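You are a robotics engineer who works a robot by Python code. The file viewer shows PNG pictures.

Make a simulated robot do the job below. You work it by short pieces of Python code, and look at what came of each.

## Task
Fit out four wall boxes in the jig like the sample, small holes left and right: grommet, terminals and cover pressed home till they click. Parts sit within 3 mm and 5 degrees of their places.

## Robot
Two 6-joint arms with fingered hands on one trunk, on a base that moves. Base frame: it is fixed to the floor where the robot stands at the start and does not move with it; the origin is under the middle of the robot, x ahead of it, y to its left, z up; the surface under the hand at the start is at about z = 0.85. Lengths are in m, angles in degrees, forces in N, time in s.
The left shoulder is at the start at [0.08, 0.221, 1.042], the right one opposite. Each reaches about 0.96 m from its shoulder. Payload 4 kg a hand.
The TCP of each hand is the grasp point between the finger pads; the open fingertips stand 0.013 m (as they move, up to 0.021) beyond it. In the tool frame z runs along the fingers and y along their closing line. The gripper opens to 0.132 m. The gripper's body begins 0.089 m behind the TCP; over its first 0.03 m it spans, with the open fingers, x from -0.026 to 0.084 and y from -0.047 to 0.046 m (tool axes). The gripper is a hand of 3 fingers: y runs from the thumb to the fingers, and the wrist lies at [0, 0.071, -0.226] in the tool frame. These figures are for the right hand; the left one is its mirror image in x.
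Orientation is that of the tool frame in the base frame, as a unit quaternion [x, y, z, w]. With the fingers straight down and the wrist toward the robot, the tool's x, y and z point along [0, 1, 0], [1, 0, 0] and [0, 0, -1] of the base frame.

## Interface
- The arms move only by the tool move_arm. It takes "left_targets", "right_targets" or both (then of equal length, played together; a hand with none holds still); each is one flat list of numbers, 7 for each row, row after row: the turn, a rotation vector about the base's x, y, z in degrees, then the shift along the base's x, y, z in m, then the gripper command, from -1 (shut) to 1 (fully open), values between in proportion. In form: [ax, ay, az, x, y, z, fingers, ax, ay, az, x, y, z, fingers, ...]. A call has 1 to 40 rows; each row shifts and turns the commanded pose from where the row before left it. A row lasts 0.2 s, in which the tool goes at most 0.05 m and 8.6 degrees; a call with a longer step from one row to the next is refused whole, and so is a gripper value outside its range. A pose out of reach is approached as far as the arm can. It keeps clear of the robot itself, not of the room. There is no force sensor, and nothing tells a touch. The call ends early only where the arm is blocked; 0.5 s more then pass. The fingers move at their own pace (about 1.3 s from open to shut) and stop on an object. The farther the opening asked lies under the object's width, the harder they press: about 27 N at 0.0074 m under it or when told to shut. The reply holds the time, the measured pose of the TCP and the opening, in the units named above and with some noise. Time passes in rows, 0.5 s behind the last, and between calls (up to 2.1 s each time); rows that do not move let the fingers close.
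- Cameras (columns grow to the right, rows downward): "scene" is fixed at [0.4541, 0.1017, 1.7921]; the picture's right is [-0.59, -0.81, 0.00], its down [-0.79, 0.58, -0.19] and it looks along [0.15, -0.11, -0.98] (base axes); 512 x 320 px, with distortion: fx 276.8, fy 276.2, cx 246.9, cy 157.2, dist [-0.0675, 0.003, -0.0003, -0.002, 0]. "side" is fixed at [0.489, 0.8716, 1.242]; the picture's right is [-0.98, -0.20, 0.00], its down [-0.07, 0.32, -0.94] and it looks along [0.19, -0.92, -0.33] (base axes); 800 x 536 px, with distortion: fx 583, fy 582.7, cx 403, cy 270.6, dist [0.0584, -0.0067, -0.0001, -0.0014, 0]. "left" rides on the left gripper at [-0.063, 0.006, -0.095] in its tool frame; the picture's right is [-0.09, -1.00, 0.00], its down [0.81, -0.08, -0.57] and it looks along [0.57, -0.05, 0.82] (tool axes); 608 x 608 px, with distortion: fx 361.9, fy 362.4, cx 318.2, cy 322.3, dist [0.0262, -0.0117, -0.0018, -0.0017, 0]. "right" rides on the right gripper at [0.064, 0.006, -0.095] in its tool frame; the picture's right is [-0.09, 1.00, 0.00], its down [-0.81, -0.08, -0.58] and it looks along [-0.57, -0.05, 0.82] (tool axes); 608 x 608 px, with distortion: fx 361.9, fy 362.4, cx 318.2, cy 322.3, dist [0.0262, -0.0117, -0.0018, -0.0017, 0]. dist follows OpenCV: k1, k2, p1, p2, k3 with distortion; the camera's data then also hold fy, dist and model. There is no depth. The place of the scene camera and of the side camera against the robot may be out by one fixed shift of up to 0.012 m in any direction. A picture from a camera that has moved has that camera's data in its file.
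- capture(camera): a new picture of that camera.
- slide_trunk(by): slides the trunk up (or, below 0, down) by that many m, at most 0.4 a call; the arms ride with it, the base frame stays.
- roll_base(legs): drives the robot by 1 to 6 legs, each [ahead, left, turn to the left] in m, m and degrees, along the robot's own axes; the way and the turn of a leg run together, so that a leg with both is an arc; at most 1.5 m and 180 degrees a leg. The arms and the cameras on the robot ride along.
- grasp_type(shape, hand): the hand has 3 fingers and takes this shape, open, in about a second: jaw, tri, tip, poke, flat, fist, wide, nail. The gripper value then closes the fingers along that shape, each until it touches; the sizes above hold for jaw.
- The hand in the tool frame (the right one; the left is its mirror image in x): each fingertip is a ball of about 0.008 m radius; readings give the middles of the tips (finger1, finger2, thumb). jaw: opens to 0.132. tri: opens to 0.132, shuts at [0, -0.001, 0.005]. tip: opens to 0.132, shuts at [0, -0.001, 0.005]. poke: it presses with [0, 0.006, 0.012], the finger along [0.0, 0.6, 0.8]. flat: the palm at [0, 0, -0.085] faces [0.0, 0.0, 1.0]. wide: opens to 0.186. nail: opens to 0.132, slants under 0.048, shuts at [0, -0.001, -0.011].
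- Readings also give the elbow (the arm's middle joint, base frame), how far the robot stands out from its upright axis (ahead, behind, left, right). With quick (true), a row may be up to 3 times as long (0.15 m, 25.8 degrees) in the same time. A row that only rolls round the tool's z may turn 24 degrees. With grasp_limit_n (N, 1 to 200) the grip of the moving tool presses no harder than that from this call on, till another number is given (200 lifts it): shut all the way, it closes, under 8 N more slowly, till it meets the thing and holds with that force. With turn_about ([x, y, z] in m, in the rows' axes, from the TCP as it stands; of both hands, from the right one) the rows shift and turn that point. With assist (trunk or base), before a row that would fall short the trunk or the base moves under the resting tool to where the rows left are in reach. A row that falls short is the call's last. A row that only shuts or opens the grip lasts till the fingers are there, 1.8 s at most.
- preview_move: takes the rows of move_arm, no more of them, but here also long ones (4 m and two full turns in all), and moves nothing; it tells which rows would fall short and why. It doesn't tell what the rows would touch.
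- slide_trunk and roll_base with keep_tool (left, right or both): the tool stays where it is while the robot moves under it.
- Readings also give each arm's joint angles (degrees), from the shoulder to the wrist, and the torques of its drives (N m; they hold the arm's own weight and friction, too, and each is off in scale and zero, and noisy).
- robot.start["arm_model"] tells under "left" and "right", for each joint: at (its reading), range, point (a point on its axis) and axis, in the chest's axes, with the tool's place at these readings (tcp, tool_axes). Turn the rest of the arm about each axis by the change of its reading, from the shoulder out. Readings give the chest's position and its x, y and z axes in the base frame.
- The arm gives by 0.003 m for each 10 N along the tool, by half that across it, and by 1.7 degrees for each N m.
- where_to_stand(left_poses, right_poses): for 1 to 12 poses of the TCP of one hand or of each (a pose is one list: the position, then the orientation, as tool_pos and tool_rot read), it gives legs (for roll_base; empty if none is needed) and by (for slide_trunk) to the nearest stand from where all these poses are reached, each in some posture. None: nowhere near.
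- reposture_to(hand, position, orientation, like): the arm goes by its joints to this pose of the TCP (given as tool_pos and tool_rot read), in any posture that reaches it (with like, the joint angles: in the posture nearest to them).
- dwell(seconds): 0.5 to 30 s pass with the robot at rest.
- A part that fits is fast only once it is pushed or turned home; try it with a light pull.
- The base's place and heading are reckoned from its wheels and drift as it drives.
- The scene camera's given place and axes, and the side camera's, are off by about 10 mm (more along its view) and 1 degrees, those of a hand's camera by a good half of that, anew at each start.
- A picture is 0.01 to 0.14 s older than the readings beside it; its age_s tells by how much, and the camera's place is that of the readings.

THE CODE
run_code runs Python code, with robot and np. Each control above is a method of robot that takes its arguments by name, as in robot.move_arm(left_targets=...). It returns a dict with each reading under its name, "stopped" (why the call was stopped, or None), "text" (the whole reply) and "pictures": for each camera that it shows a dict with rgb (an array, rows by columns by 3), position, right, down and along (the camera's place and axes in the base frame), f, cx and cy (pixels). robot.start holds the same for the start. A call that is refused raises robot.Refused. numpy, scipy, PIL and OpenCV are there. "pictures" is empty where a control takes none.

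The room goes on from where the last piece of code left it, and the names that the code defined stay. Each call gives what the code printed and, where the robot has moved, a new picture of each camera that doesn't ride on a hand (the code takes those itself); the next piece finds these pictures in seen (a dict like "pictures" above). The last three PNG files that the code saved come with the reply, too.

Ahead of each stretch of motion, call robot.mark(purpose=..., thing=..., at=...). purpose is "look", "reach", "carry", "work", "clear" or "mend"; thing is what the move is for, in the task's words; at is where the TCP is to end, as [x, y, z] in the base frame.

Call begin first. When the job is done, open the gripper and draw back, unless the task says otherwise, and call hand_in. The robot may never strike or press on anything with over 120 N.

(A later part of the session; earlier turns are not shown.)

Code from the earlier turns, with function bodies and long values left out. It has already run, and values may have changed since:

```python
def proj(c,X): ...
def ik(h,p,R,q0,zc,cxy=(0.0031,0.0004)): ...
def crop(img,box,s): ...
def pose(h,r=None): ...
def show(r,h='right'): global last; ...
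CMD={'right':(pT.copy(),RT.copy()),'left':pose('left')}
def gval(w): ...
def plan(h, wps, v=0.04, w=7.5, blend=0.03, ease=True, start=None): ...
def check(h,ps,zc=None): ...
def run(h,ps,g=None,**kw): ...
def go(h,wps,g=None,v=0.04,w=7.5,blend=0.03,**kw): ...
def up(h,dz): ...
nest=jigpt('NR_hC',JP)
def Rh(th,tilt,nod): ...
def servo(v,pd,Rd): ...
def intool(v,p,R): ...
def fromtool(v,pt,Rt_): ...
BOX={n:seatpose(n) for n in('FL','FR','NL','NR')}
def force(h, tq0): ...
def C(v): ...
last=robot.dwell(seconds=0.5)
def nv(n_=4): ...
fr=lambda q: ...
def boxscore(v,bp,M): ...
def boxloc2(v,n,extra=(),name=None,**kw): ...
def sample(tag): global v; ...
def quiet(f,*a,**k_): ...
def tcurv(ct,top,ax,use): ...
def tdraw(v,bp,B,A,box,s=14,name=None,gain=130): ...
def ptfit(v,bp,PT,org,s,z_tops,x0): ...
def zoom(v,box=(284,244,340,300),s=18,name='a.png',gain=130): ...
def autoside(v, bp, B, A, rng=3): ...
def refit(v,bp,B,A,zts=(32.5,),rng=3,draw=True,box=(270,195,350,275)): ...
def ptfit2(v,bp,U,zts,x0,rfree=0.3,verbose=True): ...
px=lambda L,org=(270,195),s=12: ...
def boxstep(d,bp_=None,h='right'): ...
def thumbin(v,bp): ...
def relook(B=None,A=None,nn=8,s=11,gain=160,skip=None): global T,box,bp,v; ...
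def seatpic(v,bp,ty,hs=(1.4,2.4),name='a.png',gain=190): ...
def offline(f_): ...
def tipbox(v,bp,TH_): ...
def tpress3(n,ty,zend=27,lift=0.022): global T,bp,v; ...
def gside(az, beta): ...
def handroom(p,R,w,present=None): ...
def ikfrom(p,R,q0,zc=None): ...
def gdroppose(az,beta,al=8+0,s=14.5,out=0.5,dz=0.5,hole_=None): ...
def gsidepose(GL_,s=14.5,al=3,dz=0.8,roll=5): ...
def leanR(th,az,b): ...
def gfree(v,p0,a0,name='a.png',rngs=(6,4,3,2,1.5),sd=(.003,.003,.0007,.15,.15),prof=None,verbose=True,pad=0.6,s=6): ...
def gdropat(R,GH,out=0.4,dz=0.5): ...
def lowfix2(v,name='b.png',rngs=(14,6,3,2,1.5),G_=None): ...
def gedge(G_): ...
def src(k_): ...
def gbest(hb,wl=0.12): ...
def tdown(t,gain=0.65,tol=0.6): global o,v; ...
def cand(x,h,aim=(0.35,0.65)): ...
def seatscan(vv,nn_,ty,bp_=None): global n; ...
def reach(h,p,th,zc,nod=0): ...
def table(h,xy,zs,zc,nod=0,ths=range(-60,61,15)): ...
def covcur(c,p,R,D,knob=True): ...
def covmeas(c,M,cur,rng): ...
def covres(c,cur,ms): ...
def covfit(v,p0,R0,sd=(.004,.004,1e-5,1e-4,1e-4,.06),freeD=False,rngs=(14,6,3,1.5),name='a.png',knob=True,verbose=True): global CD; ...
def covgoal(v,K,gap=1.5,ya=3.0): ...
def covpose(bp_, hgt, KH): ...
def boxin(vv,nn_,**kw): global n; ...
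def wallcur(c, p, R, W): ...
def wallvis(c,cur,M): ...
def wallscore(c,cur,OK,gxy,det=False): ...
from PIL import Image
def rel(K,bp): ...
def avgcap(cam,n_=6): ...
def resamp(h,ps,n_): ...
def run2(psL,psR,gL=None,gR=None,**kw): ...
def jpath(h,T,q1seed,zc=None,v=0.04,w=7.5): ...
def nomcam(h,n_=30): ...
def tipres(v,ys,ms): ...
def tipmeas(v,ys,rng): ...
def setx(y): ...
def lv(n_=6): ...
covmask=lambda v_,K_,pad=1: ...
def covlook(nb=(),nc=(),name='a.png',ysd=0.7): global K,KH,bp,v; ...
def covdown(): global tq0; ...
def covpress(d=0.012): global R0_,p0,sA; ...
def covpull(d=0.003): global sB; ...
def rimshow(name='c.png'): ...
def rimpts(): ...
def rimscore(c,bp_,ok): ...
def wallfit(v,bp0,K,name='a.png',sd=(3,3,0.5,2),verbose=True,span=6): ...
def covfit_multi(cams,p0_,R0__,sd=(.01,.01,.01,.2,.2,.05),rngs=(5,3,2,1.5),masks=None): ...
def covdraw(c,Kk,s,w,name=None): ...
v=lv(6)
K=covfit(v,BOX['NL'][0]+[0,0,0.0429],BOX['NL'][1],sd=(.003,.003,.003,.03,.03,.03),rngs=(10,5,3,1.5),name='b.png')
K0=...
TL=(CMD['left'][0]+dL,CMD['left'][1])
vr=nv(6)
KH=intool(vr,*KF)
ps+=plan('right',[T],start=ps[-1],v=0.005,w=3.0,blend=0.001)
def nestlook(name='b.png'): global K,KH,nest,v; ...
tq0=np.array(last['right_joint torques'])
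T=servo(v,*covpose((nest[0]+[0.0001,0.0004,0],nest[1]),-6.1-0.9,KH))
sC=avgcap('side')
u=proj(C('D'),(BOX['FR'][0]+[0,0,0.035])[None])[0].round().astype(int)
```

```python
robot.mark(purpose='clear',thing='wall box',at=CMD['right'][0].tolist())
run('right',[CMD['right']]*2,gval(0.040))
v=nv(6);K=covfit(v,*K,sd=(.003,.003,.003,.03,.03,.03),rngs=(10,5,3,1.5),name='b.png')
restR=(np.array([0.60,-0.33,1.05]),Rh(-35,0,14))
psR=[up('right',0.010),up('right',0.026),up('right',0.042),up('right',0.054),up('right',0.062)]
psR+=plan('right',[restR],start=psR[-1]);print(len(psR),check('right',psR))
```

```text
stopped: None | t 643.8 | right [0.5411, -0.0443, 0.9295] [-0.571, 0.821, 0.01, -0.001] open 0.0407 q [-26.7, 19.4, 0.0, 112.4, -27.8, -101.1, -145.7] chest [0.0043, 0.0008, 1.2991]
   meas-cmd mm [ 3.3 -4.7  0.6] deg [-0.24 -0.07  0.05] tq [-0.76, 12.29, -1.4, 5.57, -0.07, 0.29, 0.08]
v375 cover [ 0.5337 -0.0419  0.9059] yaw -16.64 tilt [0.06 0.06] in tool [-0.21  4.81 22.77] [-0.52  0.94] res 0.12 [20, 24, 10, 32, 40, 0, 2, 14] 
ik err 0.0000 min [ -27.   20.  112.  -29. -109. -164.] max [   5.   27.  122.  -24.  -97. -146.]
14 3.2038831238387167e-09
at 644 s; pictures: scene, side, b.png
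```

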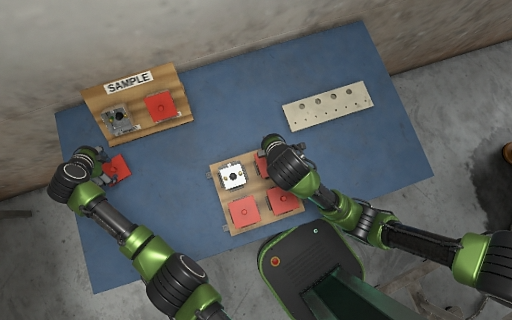

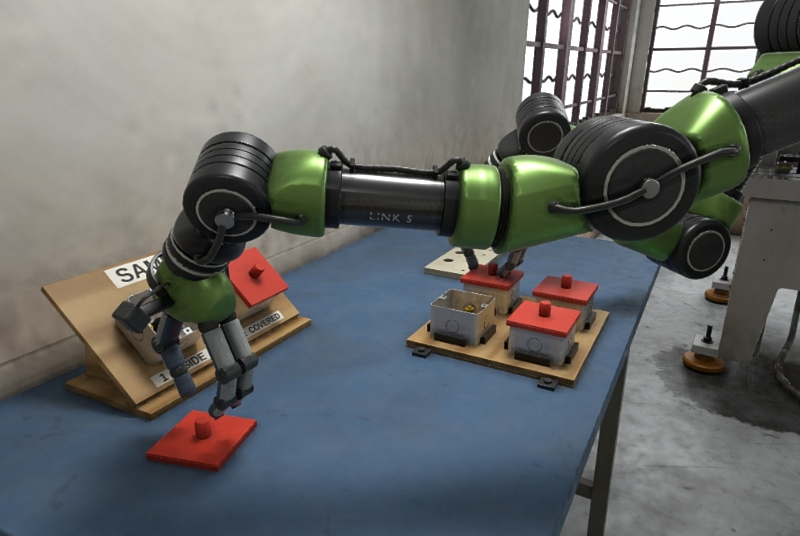

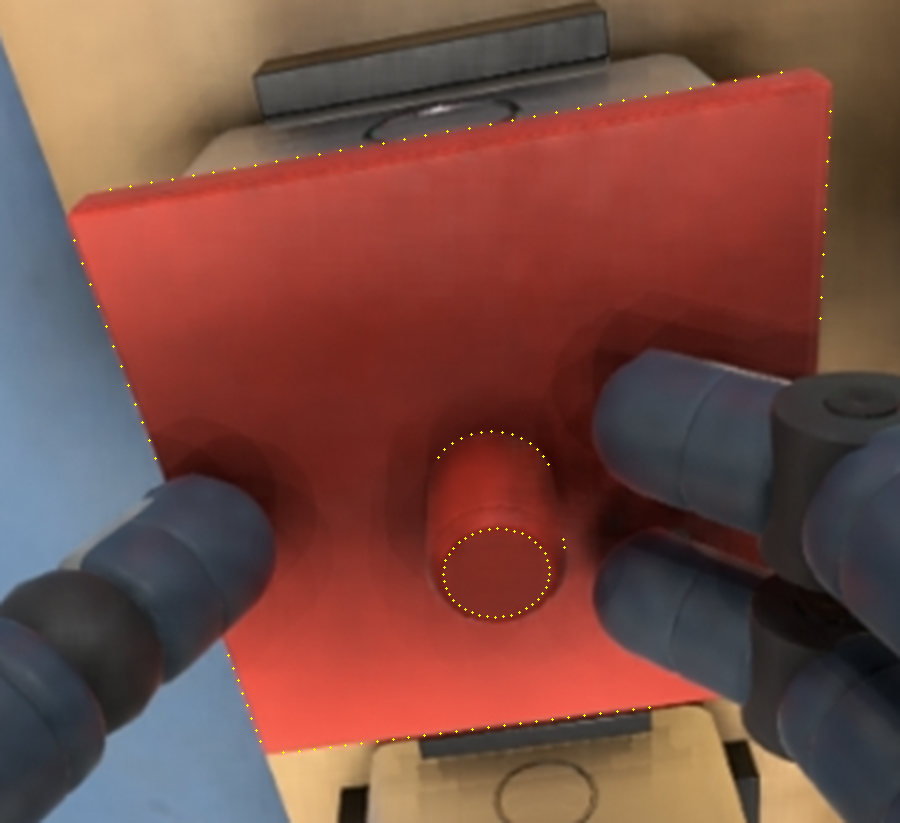

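```python
robot.mark(purpose='clear',thing='wall box',at=restR[0].tolist())
run('right',psR,[gval(0.040)]*5+[1.0]*(len(psR)-5))
robot.mark(purpose='reach',thing='cover',at=TL[0].tolist())
z0=last['chest position'][2];r=robot.slide_trunk(by=-0.047,keep_tool='left');show(r,'left');show(r,'right')
CMD['right']=(CMD['right'][0]+[0,0,last['chest position'][2]-z0],CMD['right'][1])
for h in CMD: print(h,(pose(h)[0]-CMD[h][0])*1000)
vl=lv(6);K0=covfit(vl,*K0,sd=(.006,.006,.002,.004,.004,.06),rngs=(10,5,3,2,1.5),name='b.png');print(covgoal(vl,K0,gap=1.9))
sC=avgcap('side');crop(sC,np.array([400,230,620,400]),5).save('c.png')
```

```text
stopped: None | t 647.2 | right [0.603, -0.3345, 1.0494] [-0.458, 0.88, -0.109, 0.054] open 0.1317 q [6.0, 27.4, 0.0, 120.4, -23.3, -96.9, -164.9] chest [0.0037, 0.0008, 1.2993]
   meas-cmd mm [ 3.  -4.5 -0.6] deg [-0.21  0.18 -0.04] tq [-0.26, 13.97, -1.27, 4.75, -0.13, 0.75, -0.06]
stopped: None | t 648.5 | left [0.8111, 0.384, 0.9103] [-0.579, 0.815, 0.001, 0.0] open 0.0398 q [15.8, 60.6, 0.0, 42.0, 23.1, -69.7, 143.4] chest [0.0038, 0.0016, 1.252]
stopped: None | t 648.5 | right [0.6028, -0.3353, 1.0023] [-0.458, 0.88, -0.11, 0.055] open 0.1317 q [5.9, 27.4, 0.0, 120.5, -23.4, -96.9, -165.0] chest [0.0038, 0.0016, 1.252]
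right [ 2.8 -5.3 -0.4]
left [-1.5 -1.8  0.3]
L376 cover [0.8165 0.3871 0.85  ] yaw -2.91 tilt [0.22 0.16] in tool [-5.54 -3.67 59.77] [-0.08 -0.01] res 0.08 [29, 32, 16, 23, 40, 10, 10, 0] 
[ 0.0079  0.0029 -0.0365]
at 648 s; pictures: scene, side, b.png, c.png
```

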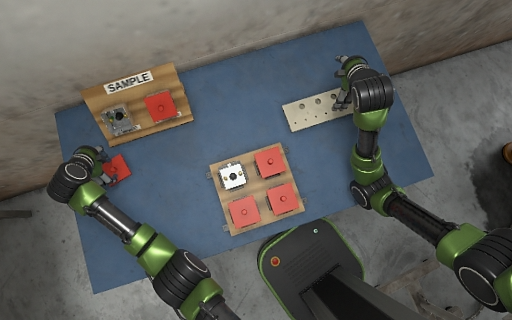

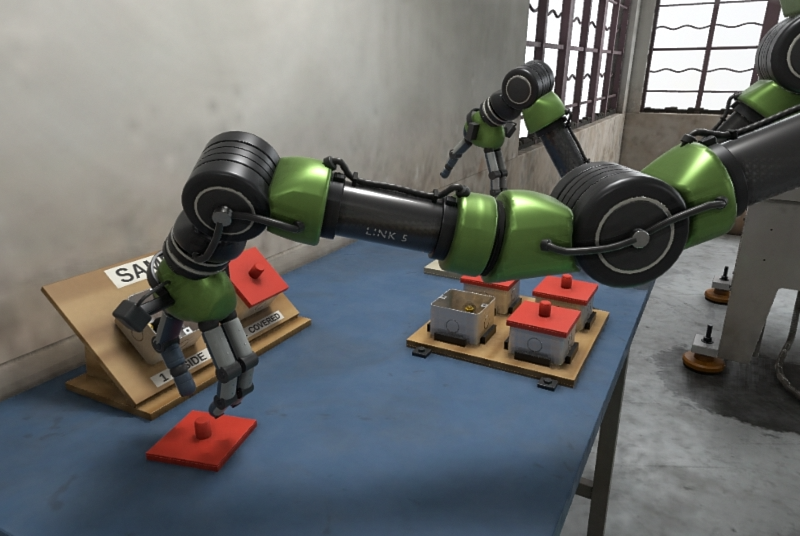

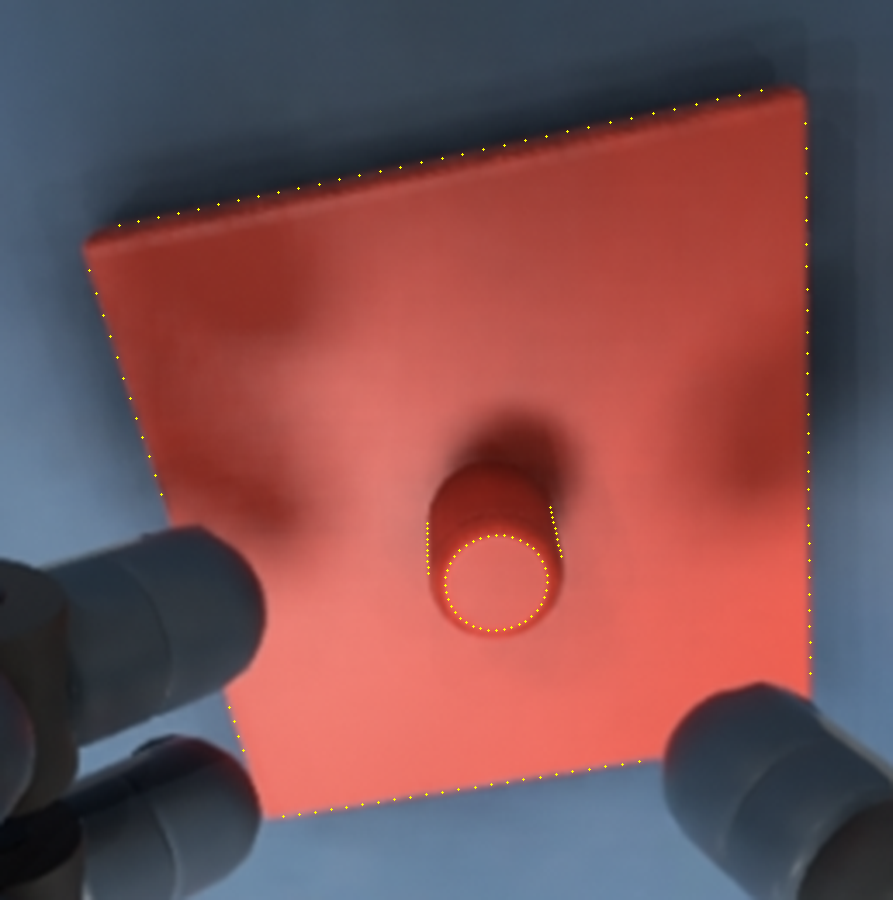

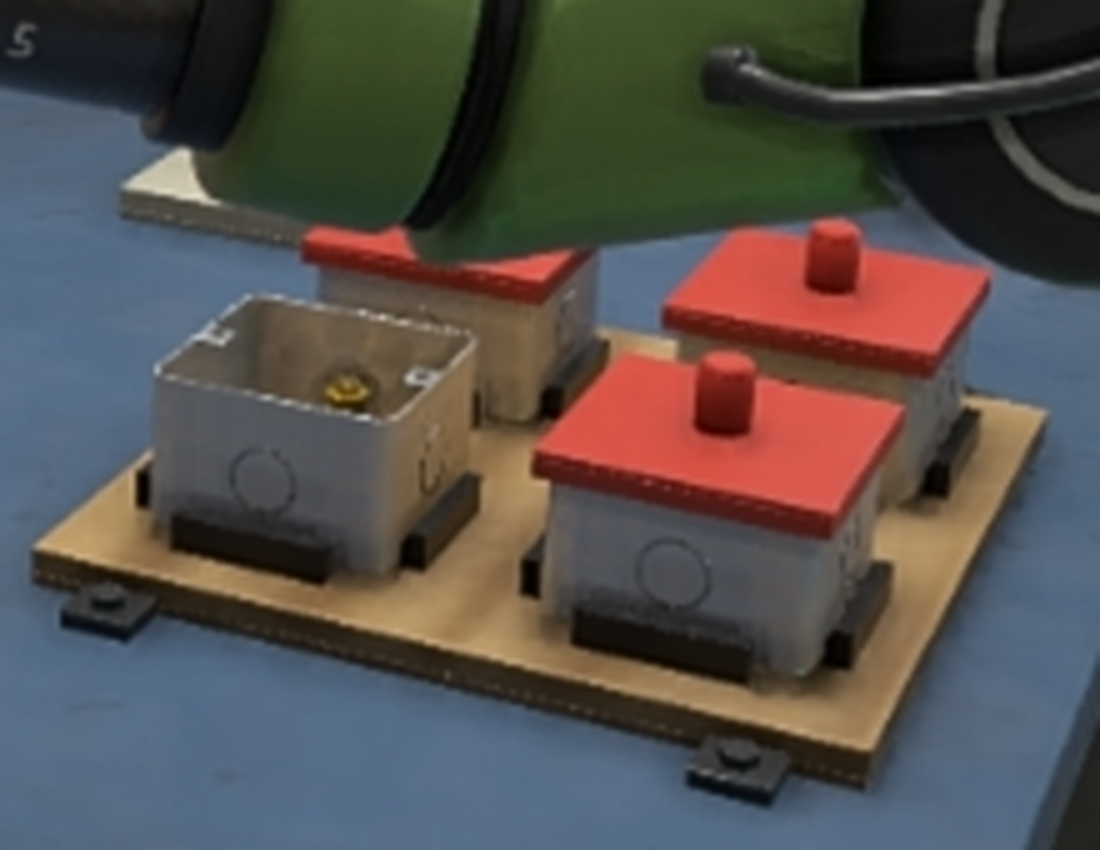

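```python
dL=covgoal(vl,K0,gap=1.9);TL=(CMD['left'][0]+dL,CMD['left'][1])
psL=plan('left',[(CMD['left'][0]+dL*[1,1,0.4],TL[1]),TL],v=0.014,blend=0.004)
assert check('left',psL)<1e-3
robot.mark(purpose='reach',thing='cover',at=TL[0].tolist())
run('left',psL,gval(0.036))
vl=lv();K0=covfit(vl,*K0,sd=(.003,.003,.003,.01,.01,.03),rngs=(8,5,3,1.5),name='b.png');print(covgoal(vl,K0,gap=1.9)*1000)
print(last['left_elbow'] if 'left_elbow' in last else [k for k in last])
q,e=reach('left',np.r_[BOX['FL'][0][:2],0.92],-33,1.252);print(q.round(),np.round(ik('left',np.r_[BOX['FL'][0][:2],0.92],Rh(-33,0,0),q,1.252)[2],3))
```

```text
ik err 0.0000 min [ 16.  63.  25.  24. -66. 138.] max [ 16.  66.  35.  25. -59. 142.]
stopped: None | t 650.6 | left [0.8208, 0.3879, 0.8728] [-0.579, 0.815, 0.001, -0.001] open 0.0356 q [15.9, 64.0, 0.0, 29.0, 25.0, -61.0, 139.0] chest [0.0035, 0.0015, 1.2521]
   meas-cmd mm [ 0.3 -0.8 -0.7] deg [ 0.03  0.16 -0.22] tq [0.64, 23.92, -0.48, 6.91, 0.3, 0.58, -0.02]
L377 cover [0.8166 0.3887 0.85  ] yaw -2.75 tilt [0.19 0.13] in tool [ 0.73  2.66 22.59] [-0.01  0.12] res 0.06 [19, 32, 9, 29, 40, 10, 10, 0] 
[-0.0387 -0.8283  0.6735]
[0.4181, 0.3174, 1.1217]
[-14.  23.   0. 114.  13. -98. 167.] [[0.08  0.221 1.356]
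 [0.08  0.221 1.252]
 [0.123 0.211 1.149]
 [0.257 0.178 0.922]
 [0.357 0.154 0.976]
 [0.512 0.117 1.146]
 [0.55  0.092 1.092]]
at 651 s; pictures: scene, side, b.png
```

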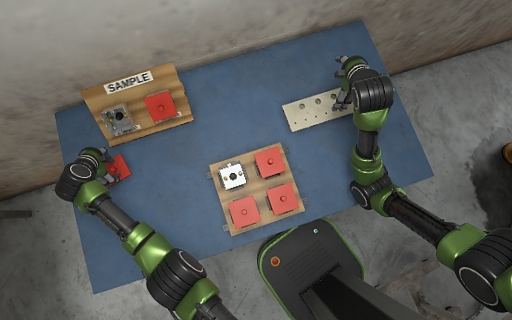

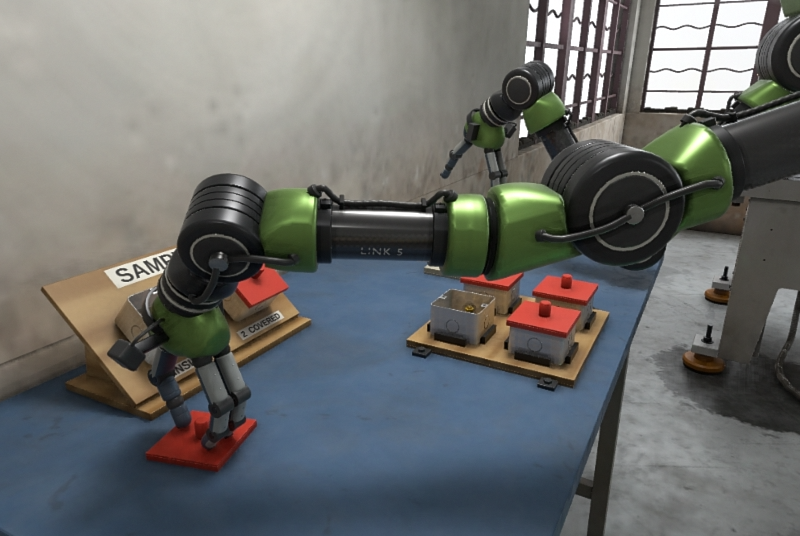

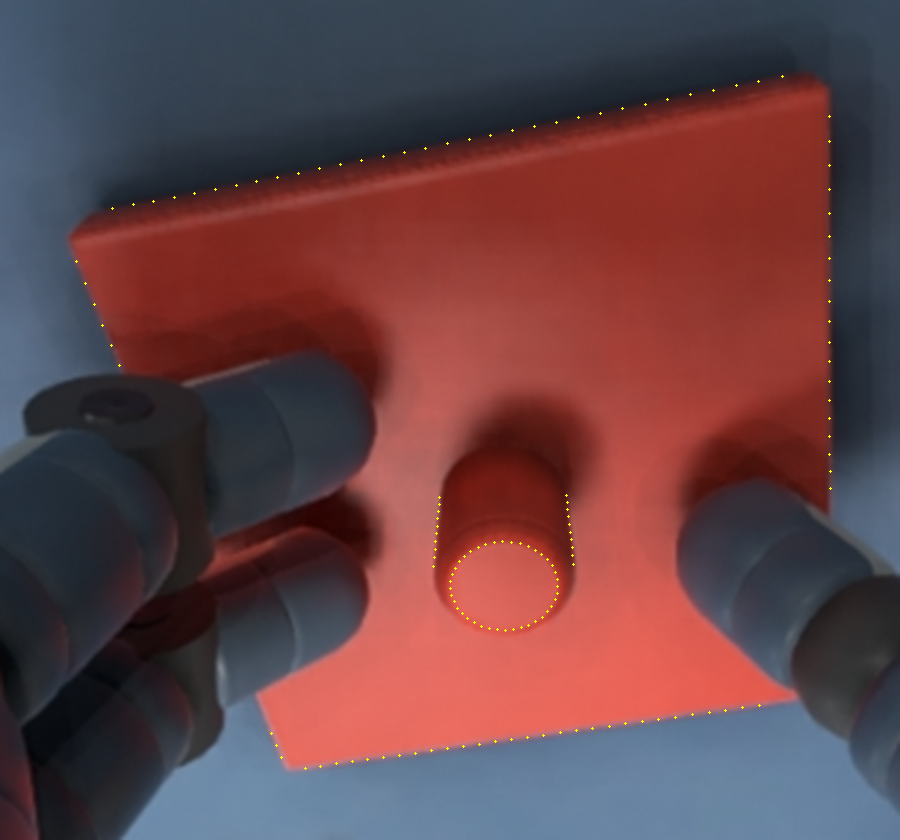

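```python
T=(CMD['left'][0]+covgoal(vl,K0,gap=1.9),CMD['left'][1])
robot.mark(purpose='reach',thing='cover',at=T[0].tolist())
run('left',[T]*4,[gval(0.036),-1,-1,-1],grasp_limit_n=12)
vl=lv();K0=covfit(vl,*K0,sd=(.003,.003,.002,.03,.03,.06),rngs=(10,5,3,1.5),name='b.png');KH=intool(vl,*K0)
H_='left';n='FL'
BOX['FL']=(BOX['FL'][0]+BOX['FL'][1]@[0.0003,-0.0008,0],BOX['FL'][1])
T=covpose(BOX['FL'],20,KH);T=(T[0]+[0.0012,0.003,0.001],T[1]);print(T[0],np.degrees(np.arctan2(-T[1][1,1],-T[1][0,1])))
p_,R_=CMD['left']
psL=[up('left',0.004),up('left',0.014)]
psL+=plan('left',[(p_+[-0.03,-0.025,0.09],R_),(T[0]+[0.018,0.022,0.018],T[1]),T],start=psL[-1],blend=0.035,v=0.038)
print(len(psL),check('left',psL))
q=np.array(last['left_joint angles'])
for a,R_ in psL:
    q,e,pts=ik('left',a,R_,q,1.252);print(a.round(3),np.round(pts[3],3),np.round(pts[4],3))
```

```text
stopped: None | t 652.7 | left [0.8197, 0.3878, 0.8737] [-0.579, 0.815, 0.001, -0.001] open 0.0066 q [15.8, 63.7, 0.0, 29.6, 24.9, -61.3, 139.2] chest [0.0037, 0.0016, 1.2521]
   meas-cmd mm [-0.8 -0.1 -0.4] deg [ 0.03  0.16 -0.22] tq [0.98, 24.43, -0.58, 7.08, 0.24, 0.44, 0.0]
L378 cover [0.8183 0.3882 0.8507] yaw -2.87 tilt [-0.57  0.23] in tool [-0.06  2.12 22.3 ] [0.08 0.75] res 0.04 [22, 32, 9, 17, 13, 0, 0, 2] 
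[0.5744 0.0791 0.9546] -32.91822971941094
ik err 0.0000 min [ -13.   27.   26.   13. -104.  139.] max [ 16.  65. 114.  25. -60. 168.]
15 1.4143576523203021e-07
[0.82  0.388 0.878] [0.424 0.318 1.131] [0.53  0.348 1.096]
[0.82  0.388 0.888] [0.423 0.317 1.129] [0.53  0.348 1.098]
[0.813 0.381 0.908] [0.415 0.313 1.106] [0.526 0.344 1.09 ]
[0.799 0.37  0.94 ] [0.408 0.307 1.088] [0.52  0.337 1.089]
[0.782 0.351 0.96 ] [0.401 0.299 1.07 ] [0.513 0.326 1.084]
[0.761 0.324 0.965] [0.39  0.285 1.047] [0.501 0.308 1.071]
[0.739 0.294 0.966] [0.377 0.271 1.026] [0.487 0.289 1.058]
[0.716 0.265 0.967] [0.365 0.257 1.008] [0.473 0.27  1.047]
[0.694 0.235 0.968] [0.353 0.243 0.993] [0.459 0.251 1.038]
[0.671 0.205 0.969] [0.341 0.229 0.981] [0.445 0.232 1.031]
[0.649 0.175 0.97 ] [0.33  0.215 0.97 ] [0.432 0.212 1.025]
[0.626 0.146 0.971] [0.318 0.201 0.961] [0.418 0.193 1.02 ]
[0.604 0.116 0.971] [0.307 0.188 0.953] [0.403 0.174 1.015]
[0.582 0.089 0.963] [0.291 0.176 0.943] [0.386 0.156 1.006]
[0.574 0.079 0.955] [0.282 0.173 0.937] [0.377 0.15  0.999]
at 653 s; pictures: scene, side, b.png
```

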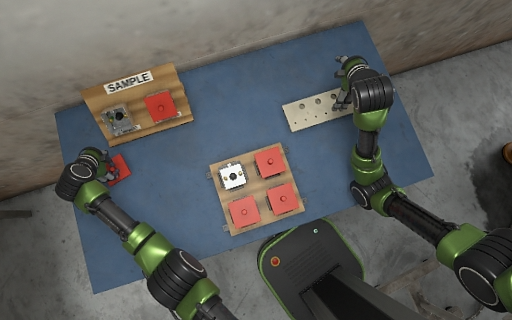

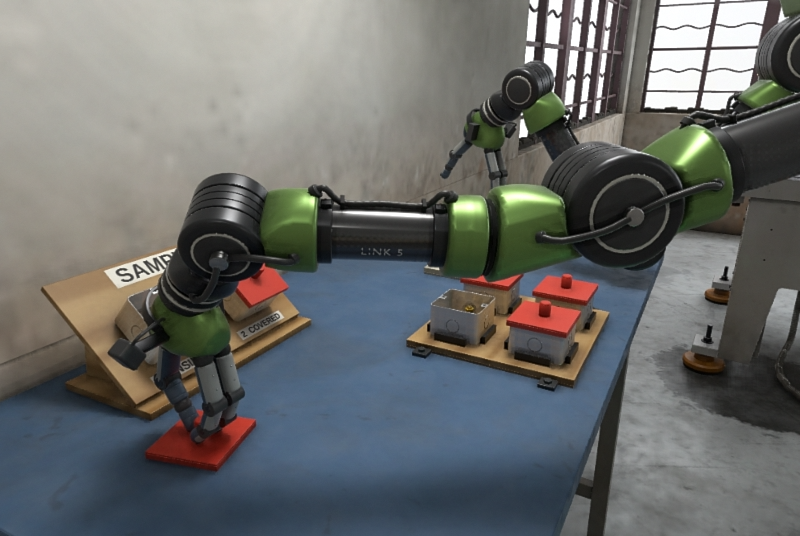

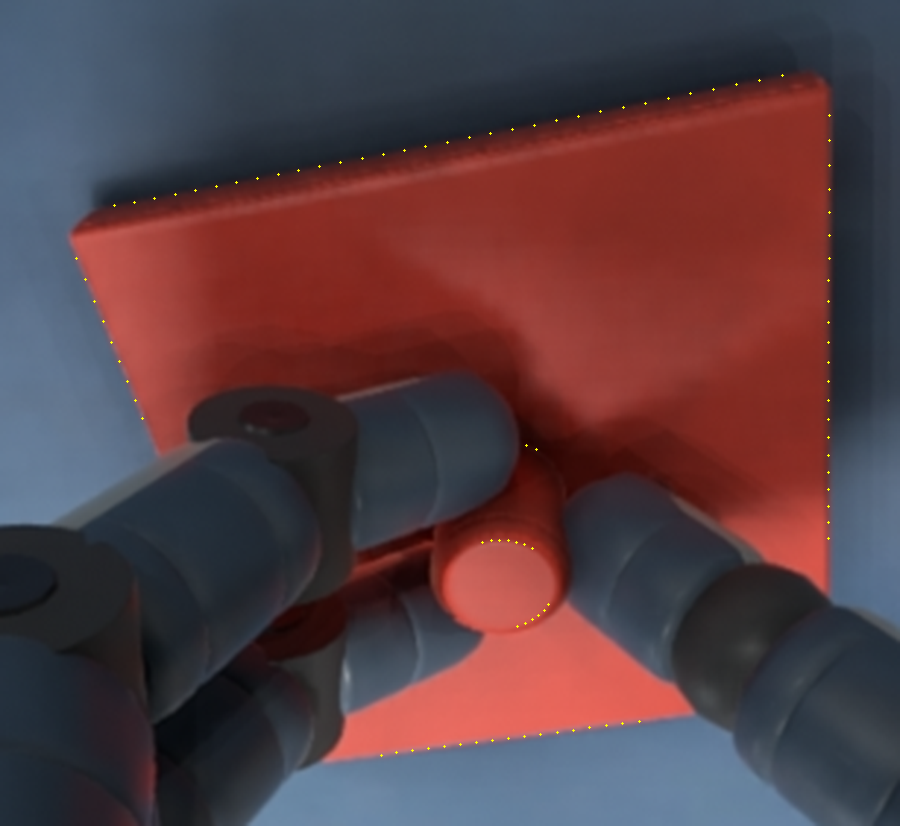

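```python
robot.mark(purpose='carry',thing='cover',at=T[0].tolist())
run('left',psL,-1)
v=lv(6)
K=covfit(v,*fromtool(v,*KH),sd=(.004,.004,.002,.04,.04,.06),rngs=(16,10,6,3,1.5),name='b.png');KH=intool(v,*K)
Image.fromarray(C(v)['rgb'].astype(np.uint8)).resize((1000,1000)).save('c.png')
dz=[]
for q in ('FR','NL'):
    Kq=covfit(v,BOX[q][0]+[0,0,0.0429],BOX[q][1],sd=(.003,.003,.003,.003,.003,.02),rngs=(8,5,3,1.5),name=None,knob=False);dz.append(Kq[0][2]-BOX[q][0][2]-0.0429)
print(np.array(dz)*1000)
bp=wallfit(v,(BOX[n][0]+[0,0,0.0005],BOX[n][1]),K,'a.png',sd=(4,4,1.5,1),span=4);rel(K,bp)
```

```text
stopped: None | t 656.9 | left [0.5741, 0.077, 0.9548] [-0.478, 0.878, 0.004, -0.005] open 0.0073 q [-13.6, 27.4, 0.0, 114.6, 12.7, -103.9, 168.0] chest [0.004, 0.0003, 1.2523]
   meas-cmd mm [-0.3 -2.1  0.2] deg [-0.21  0.05  0.05] tq [0.72, 15.02, -0.14, 4.66, 0.11, 0.69, 0.05]
L379 cover [0.572  0.0777 0.931 ] yaw -16.62 tilt [-0.98  0.5 ] in tool [-0.04  1.78 22.11] [0.45 1.71] res 0.09 [22, 32, 9, 17, 13, 0, 0, 6] 
L379 cover [ 0.5359 -0.0421  0.9053] yaw -16.57 tilt [ 0.18 -0.12] in tool [120.   -33.45  48.18] [0.34 0.41] res 0.09 [25, 26, 32, 32] 
L379 cover [0.4563 0.1122 0.9052] yaw -16.99 tilt [0.08 0.14] in tool [ 33.81 117.28  49.4 ] [0.18 0.63] res 0.07 [18, 18, 9, 6] 
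[ 0.0455 -0.011 ]
L379 wall fit [ 0.   -0.1  -0.9  -0.07] {'ring': 86.7, 'foot': 25.8, 'corner': 45.4} rim 0.0 [([0.0, -0.1, -0.9, -0.1], -159.8), ([0.0, -0.1, -1.0, -0.1], -158.2), ([0.0, -0.1, -1.0, -0.1], -158.2)]
cover vs box [ 0.66  0.59 20.09] yaw 0.07 tilt [-1.08  0.19]
at 657 s; pictures: scene, side, b.png, c.png, a.png
```

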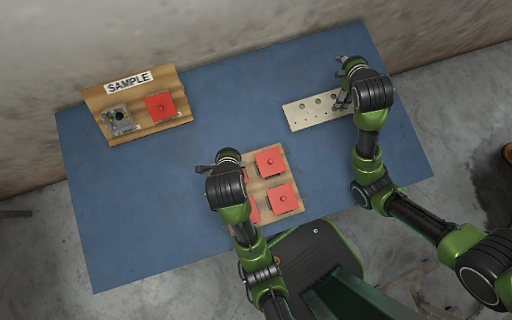

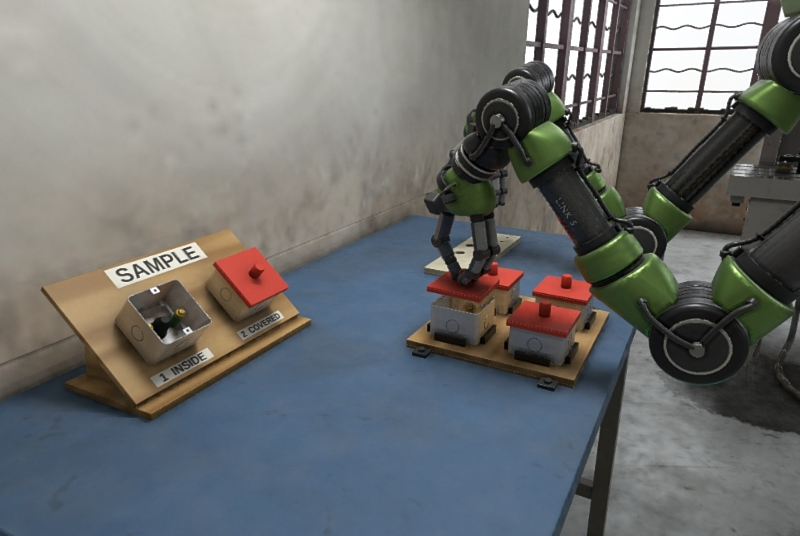

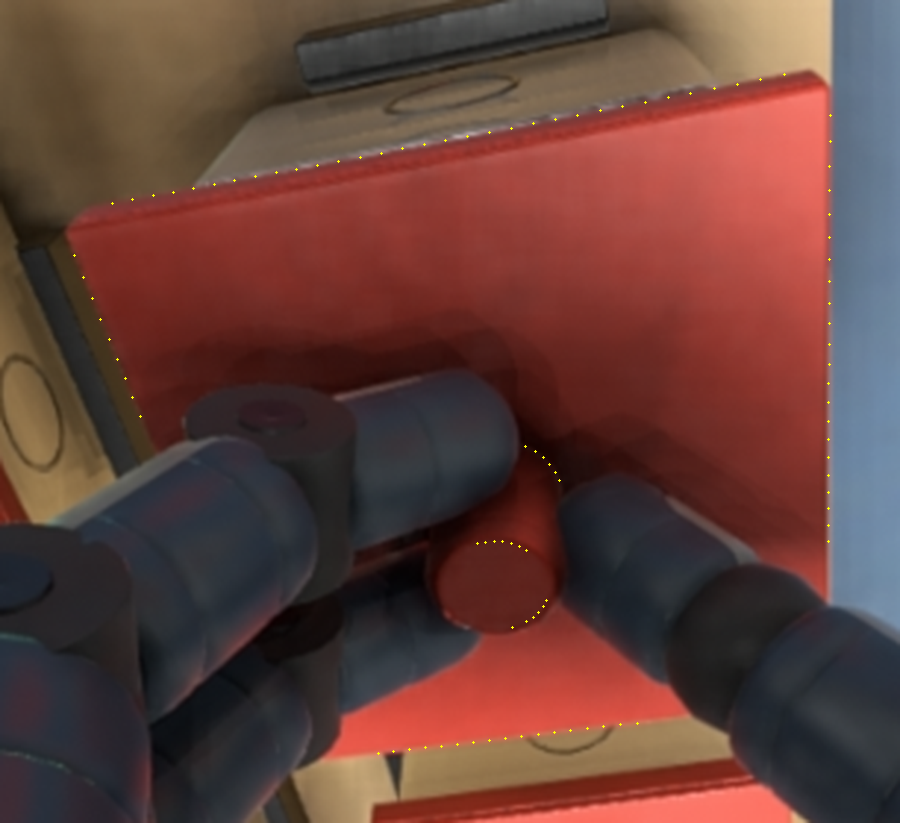

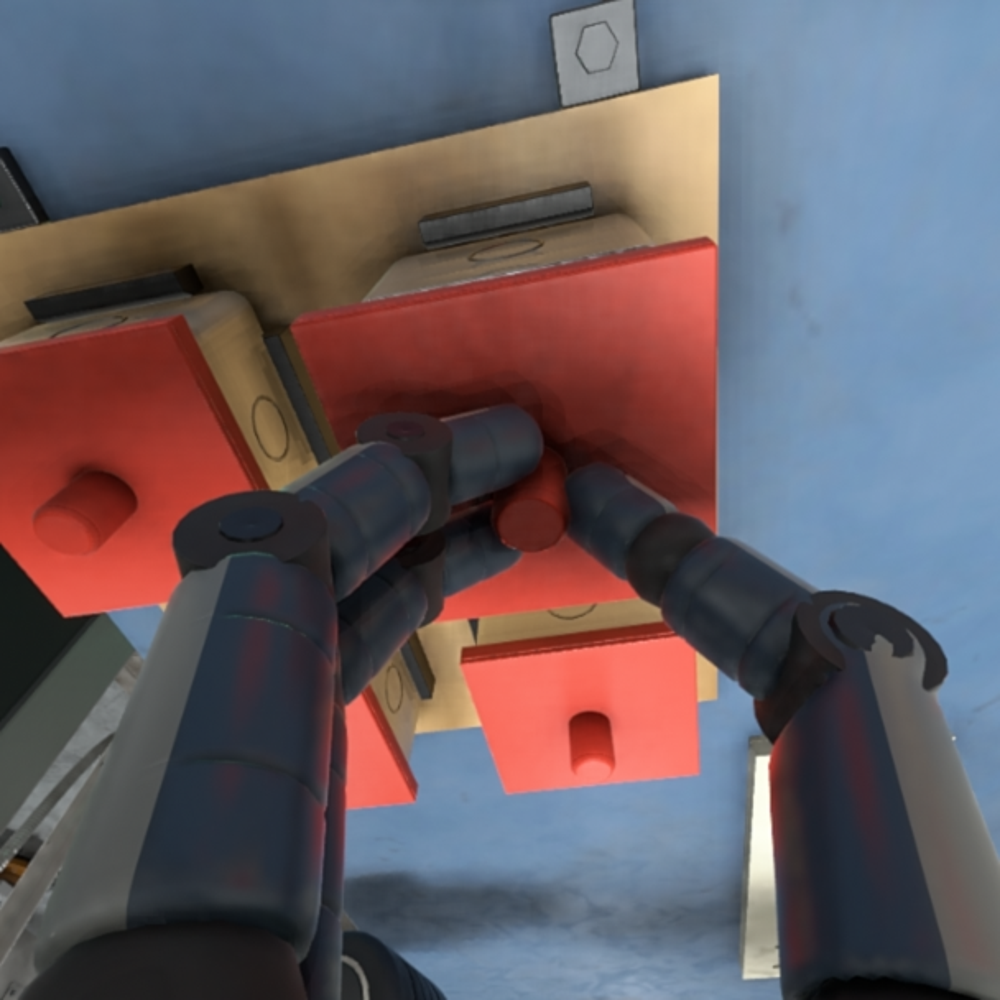

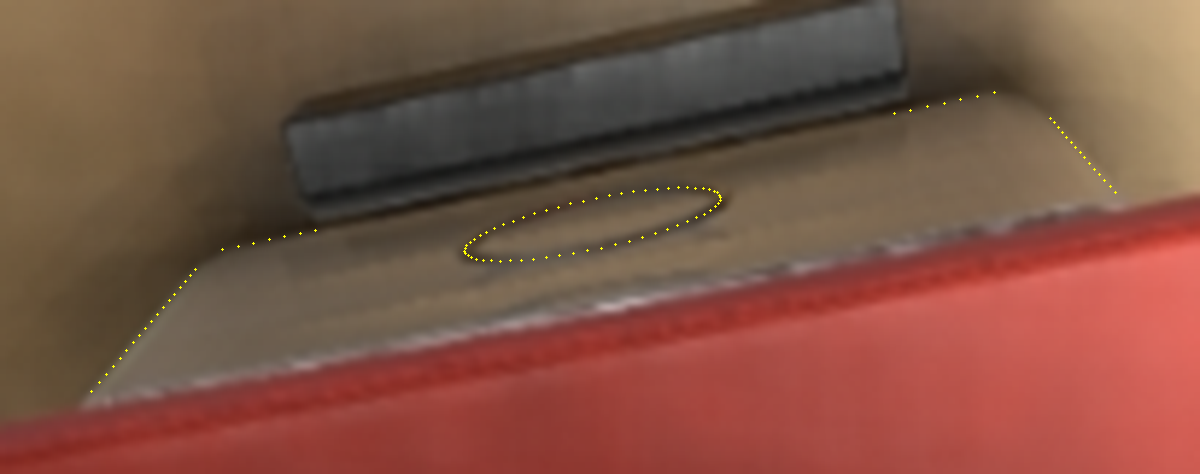

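```python
def covlook2(span=2):
    global K,KH,bp,v
    v=lv(6);K=covfit(v,*fromtool(v,*KH),sd=(.002,.002,.002,.03,.03,.03),rngs=(8,5,3,1.5),name='b.png');KH=intool(v,*K);dz=[]
    for q in ('FR','NL'):
        Kq=covfit(v,BOX[q][0]+[0,0,0.0429],BOX[q][1],sd=(.003,.003,.003,.003,.003,.02),rngs=(8,5,3,1.5),name=None,knob=False);dz.append(Kq[0][2]-BOX[q][0][2]-0.0429)
    bp=wallfit(v,(BOX[n][0]+[0,0,np.mean(dz)],BOX[n][1]),K,'a.png',sd=(3,3,0.2,.7),span=span);return rel(K,bp)
bp=(bp[0]+[0,0,0.0003],bp[1])
T=servo(v,*covpose(bp,3.5,KH));print(T[0]-CMD['left'][0])
robot.mark(purpose='carry',thing='cover',at=T[0].tolist())
go('left',[T],v=0.01)
covlook2(2.5)
```

```text
[-0.0004 -0.0006 -0.0163]
ik err 0.0000 min [ -14.   26.  113.   12. -103.  167.] max [ -14.   27.  114.   13. -102.  168.]
stopped: None | t 657.9 | left [0.5748, 0.0776, 0.9379] [-0.477, 0.879, 0.014, -0.009] open 0.0073 q [-13.7, 26.1, 0.0, 113.4, 12.3, -102.5, 167.4] chest [0.004, 0.0003, 1.2523]
   meas-cmd mm [ 0.8 -1.  -0.4] deg [ 0.08  0.03 -0.04] tq [0.23, 14.5, -0.17, 5.0, 0.05, 0.64, 0.07]
L380 cover [0.5711 0.0785 0.9154] yaw -16.75 tilt [ 0.21 -0.08] in tool [-0.03  1.87 22.19] [0.26 1.53] res 0.08 [22, 32, 9, 17, 12, 0, 0, 6] 
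L380 cover [ 0.5359 -0.0422  0.9062] yaw -16.49 tilt [ 0.29 -0.14] in tool [120.33 -34.52  30.91] [0.26 1.43] res 0.10 [31, 30, 32, 28] 
L380 cover [0.4562 0.1121 0.9063] yaw -16.95 tilt [0.11 0.12] in tool [ 34.27 116.2   34.91] [0.15 1.72] res 0.08 [13, 14, 3, 7] 
L380 wall fit [-0.1  -0.17 -0.08 -0.  ] {'ring': 69.8, 'foot': 28.2, 'corner': 22.8} rim 0.0 [([-0.1, -0.2, -0.1, -0.0], -120.7), ([-0.1, -0.2, -0.1, -0.0], -119.0), ([-0.1, -0.2, -0.1, -0.0], -118.9)]
cover vs box [-0.31  1.12  3.07] yaw -0.13 tilt [ 0.22 -0.01]
at 658 s; pictures: scene, side, b.png, a.png
```

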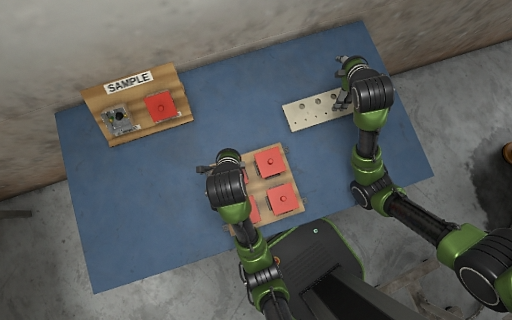

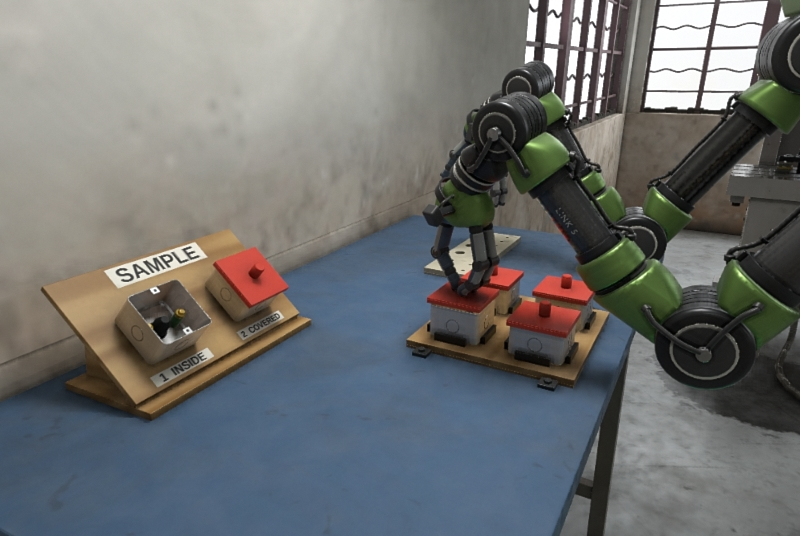

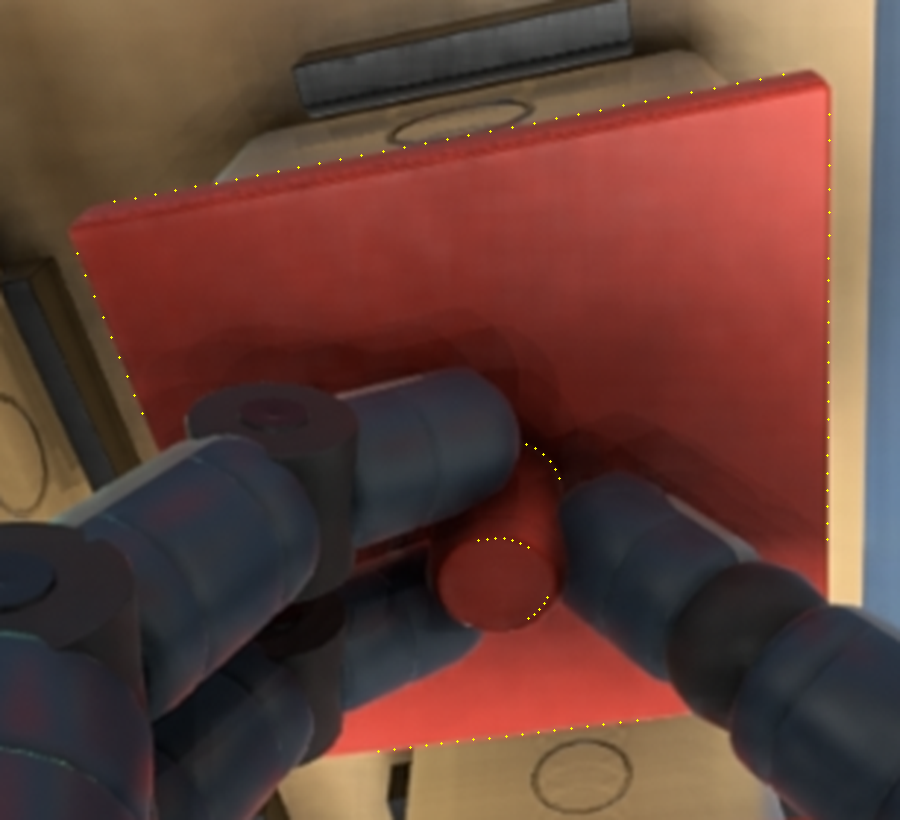

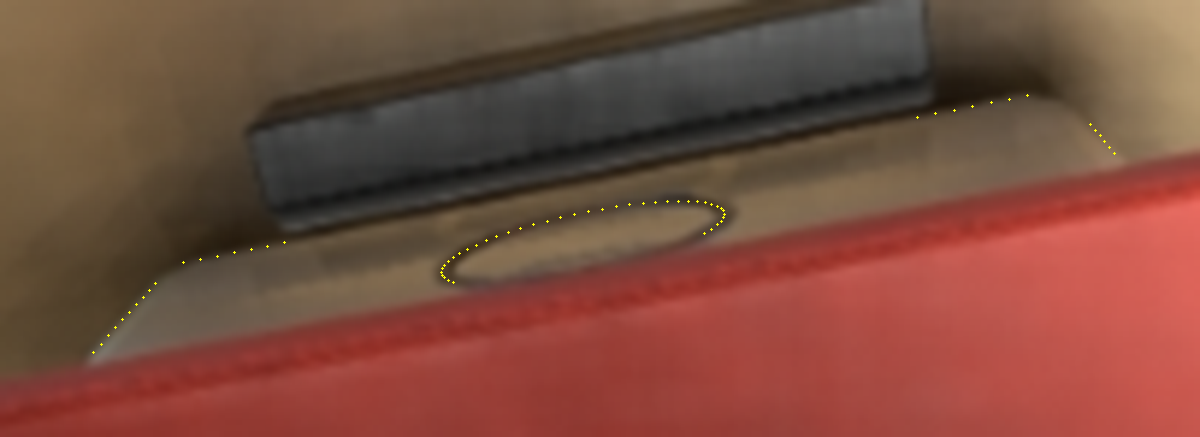

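```python
covdown()
covlook2(2)
```

```text
[-0.0001 -0.0011 -0.0081]
ik err 0.0000 min [ -14.   25.  112.   12. -102.  167.] max [ -14.   26.  113.   12. -101.  167.]
stopped: None | t 659.0 | left [0.5719, 0.0762, 0.932] [-0.477, 0.879, 0.014, -0.009] open 0.0067 q [-13.9, 25.3, 0.0, 113.1, 12.1, -101.4, 167.3] chest [0.004, 0.0004, 1.2523]
   meas-cmd mm [-2.  -1.2  1.8] deg [ 0.16  0.24 -0.18] tq [0.3, 14.88, -0.64, 5.34, 0.16, 0.68, 0.04]
F [ 0.2 -0.1 -1. ]
L381 cover [0.5714 0.0773 0.9079] yaw -16.53 tilt [-0.51  0.57] in tool [-0.    1.44 22.39] [0.09 2.49] res 0.07 [22, 32, 9, 17, 14, 0, 0, 7] 
L381 cover [ 0.5363 -0.0418  0.906 ] yaw -16.38 tilt [ 0.29 -0.09] in tool [119.07 -33.93  23.73] [0.21 1.46] res 0.10 [32, 31, 32, 26] 
L381 cover [0.4568 0.1125 0.9064] yaw -16.90 tilt [0.08 0.1 ] in tool [ 32.74 116.71  27.51] [0.17 1.74] res 0.09 [13, 11, 0, 9] 
L381 wall fit [ 0.21  0.49 -0.1  -0.05] {'ring': 74.5, 'foot': 26.2, 'corner': 25.4} rim 0.0 [([0.2, 0.5, -0.1, -0.0], -133.0), ([0.2, 0.5, -0.1, -0.0], -132.1), ([0.2, 0.5, -0.1, -0.0], -128.9)]
cover vs box [ 0.   -0.55 -4.4 ] yaw 0.13 tilt [-0.65  0.4 ]
at 659 s; pictures: scene, side, b.png, a.png
```

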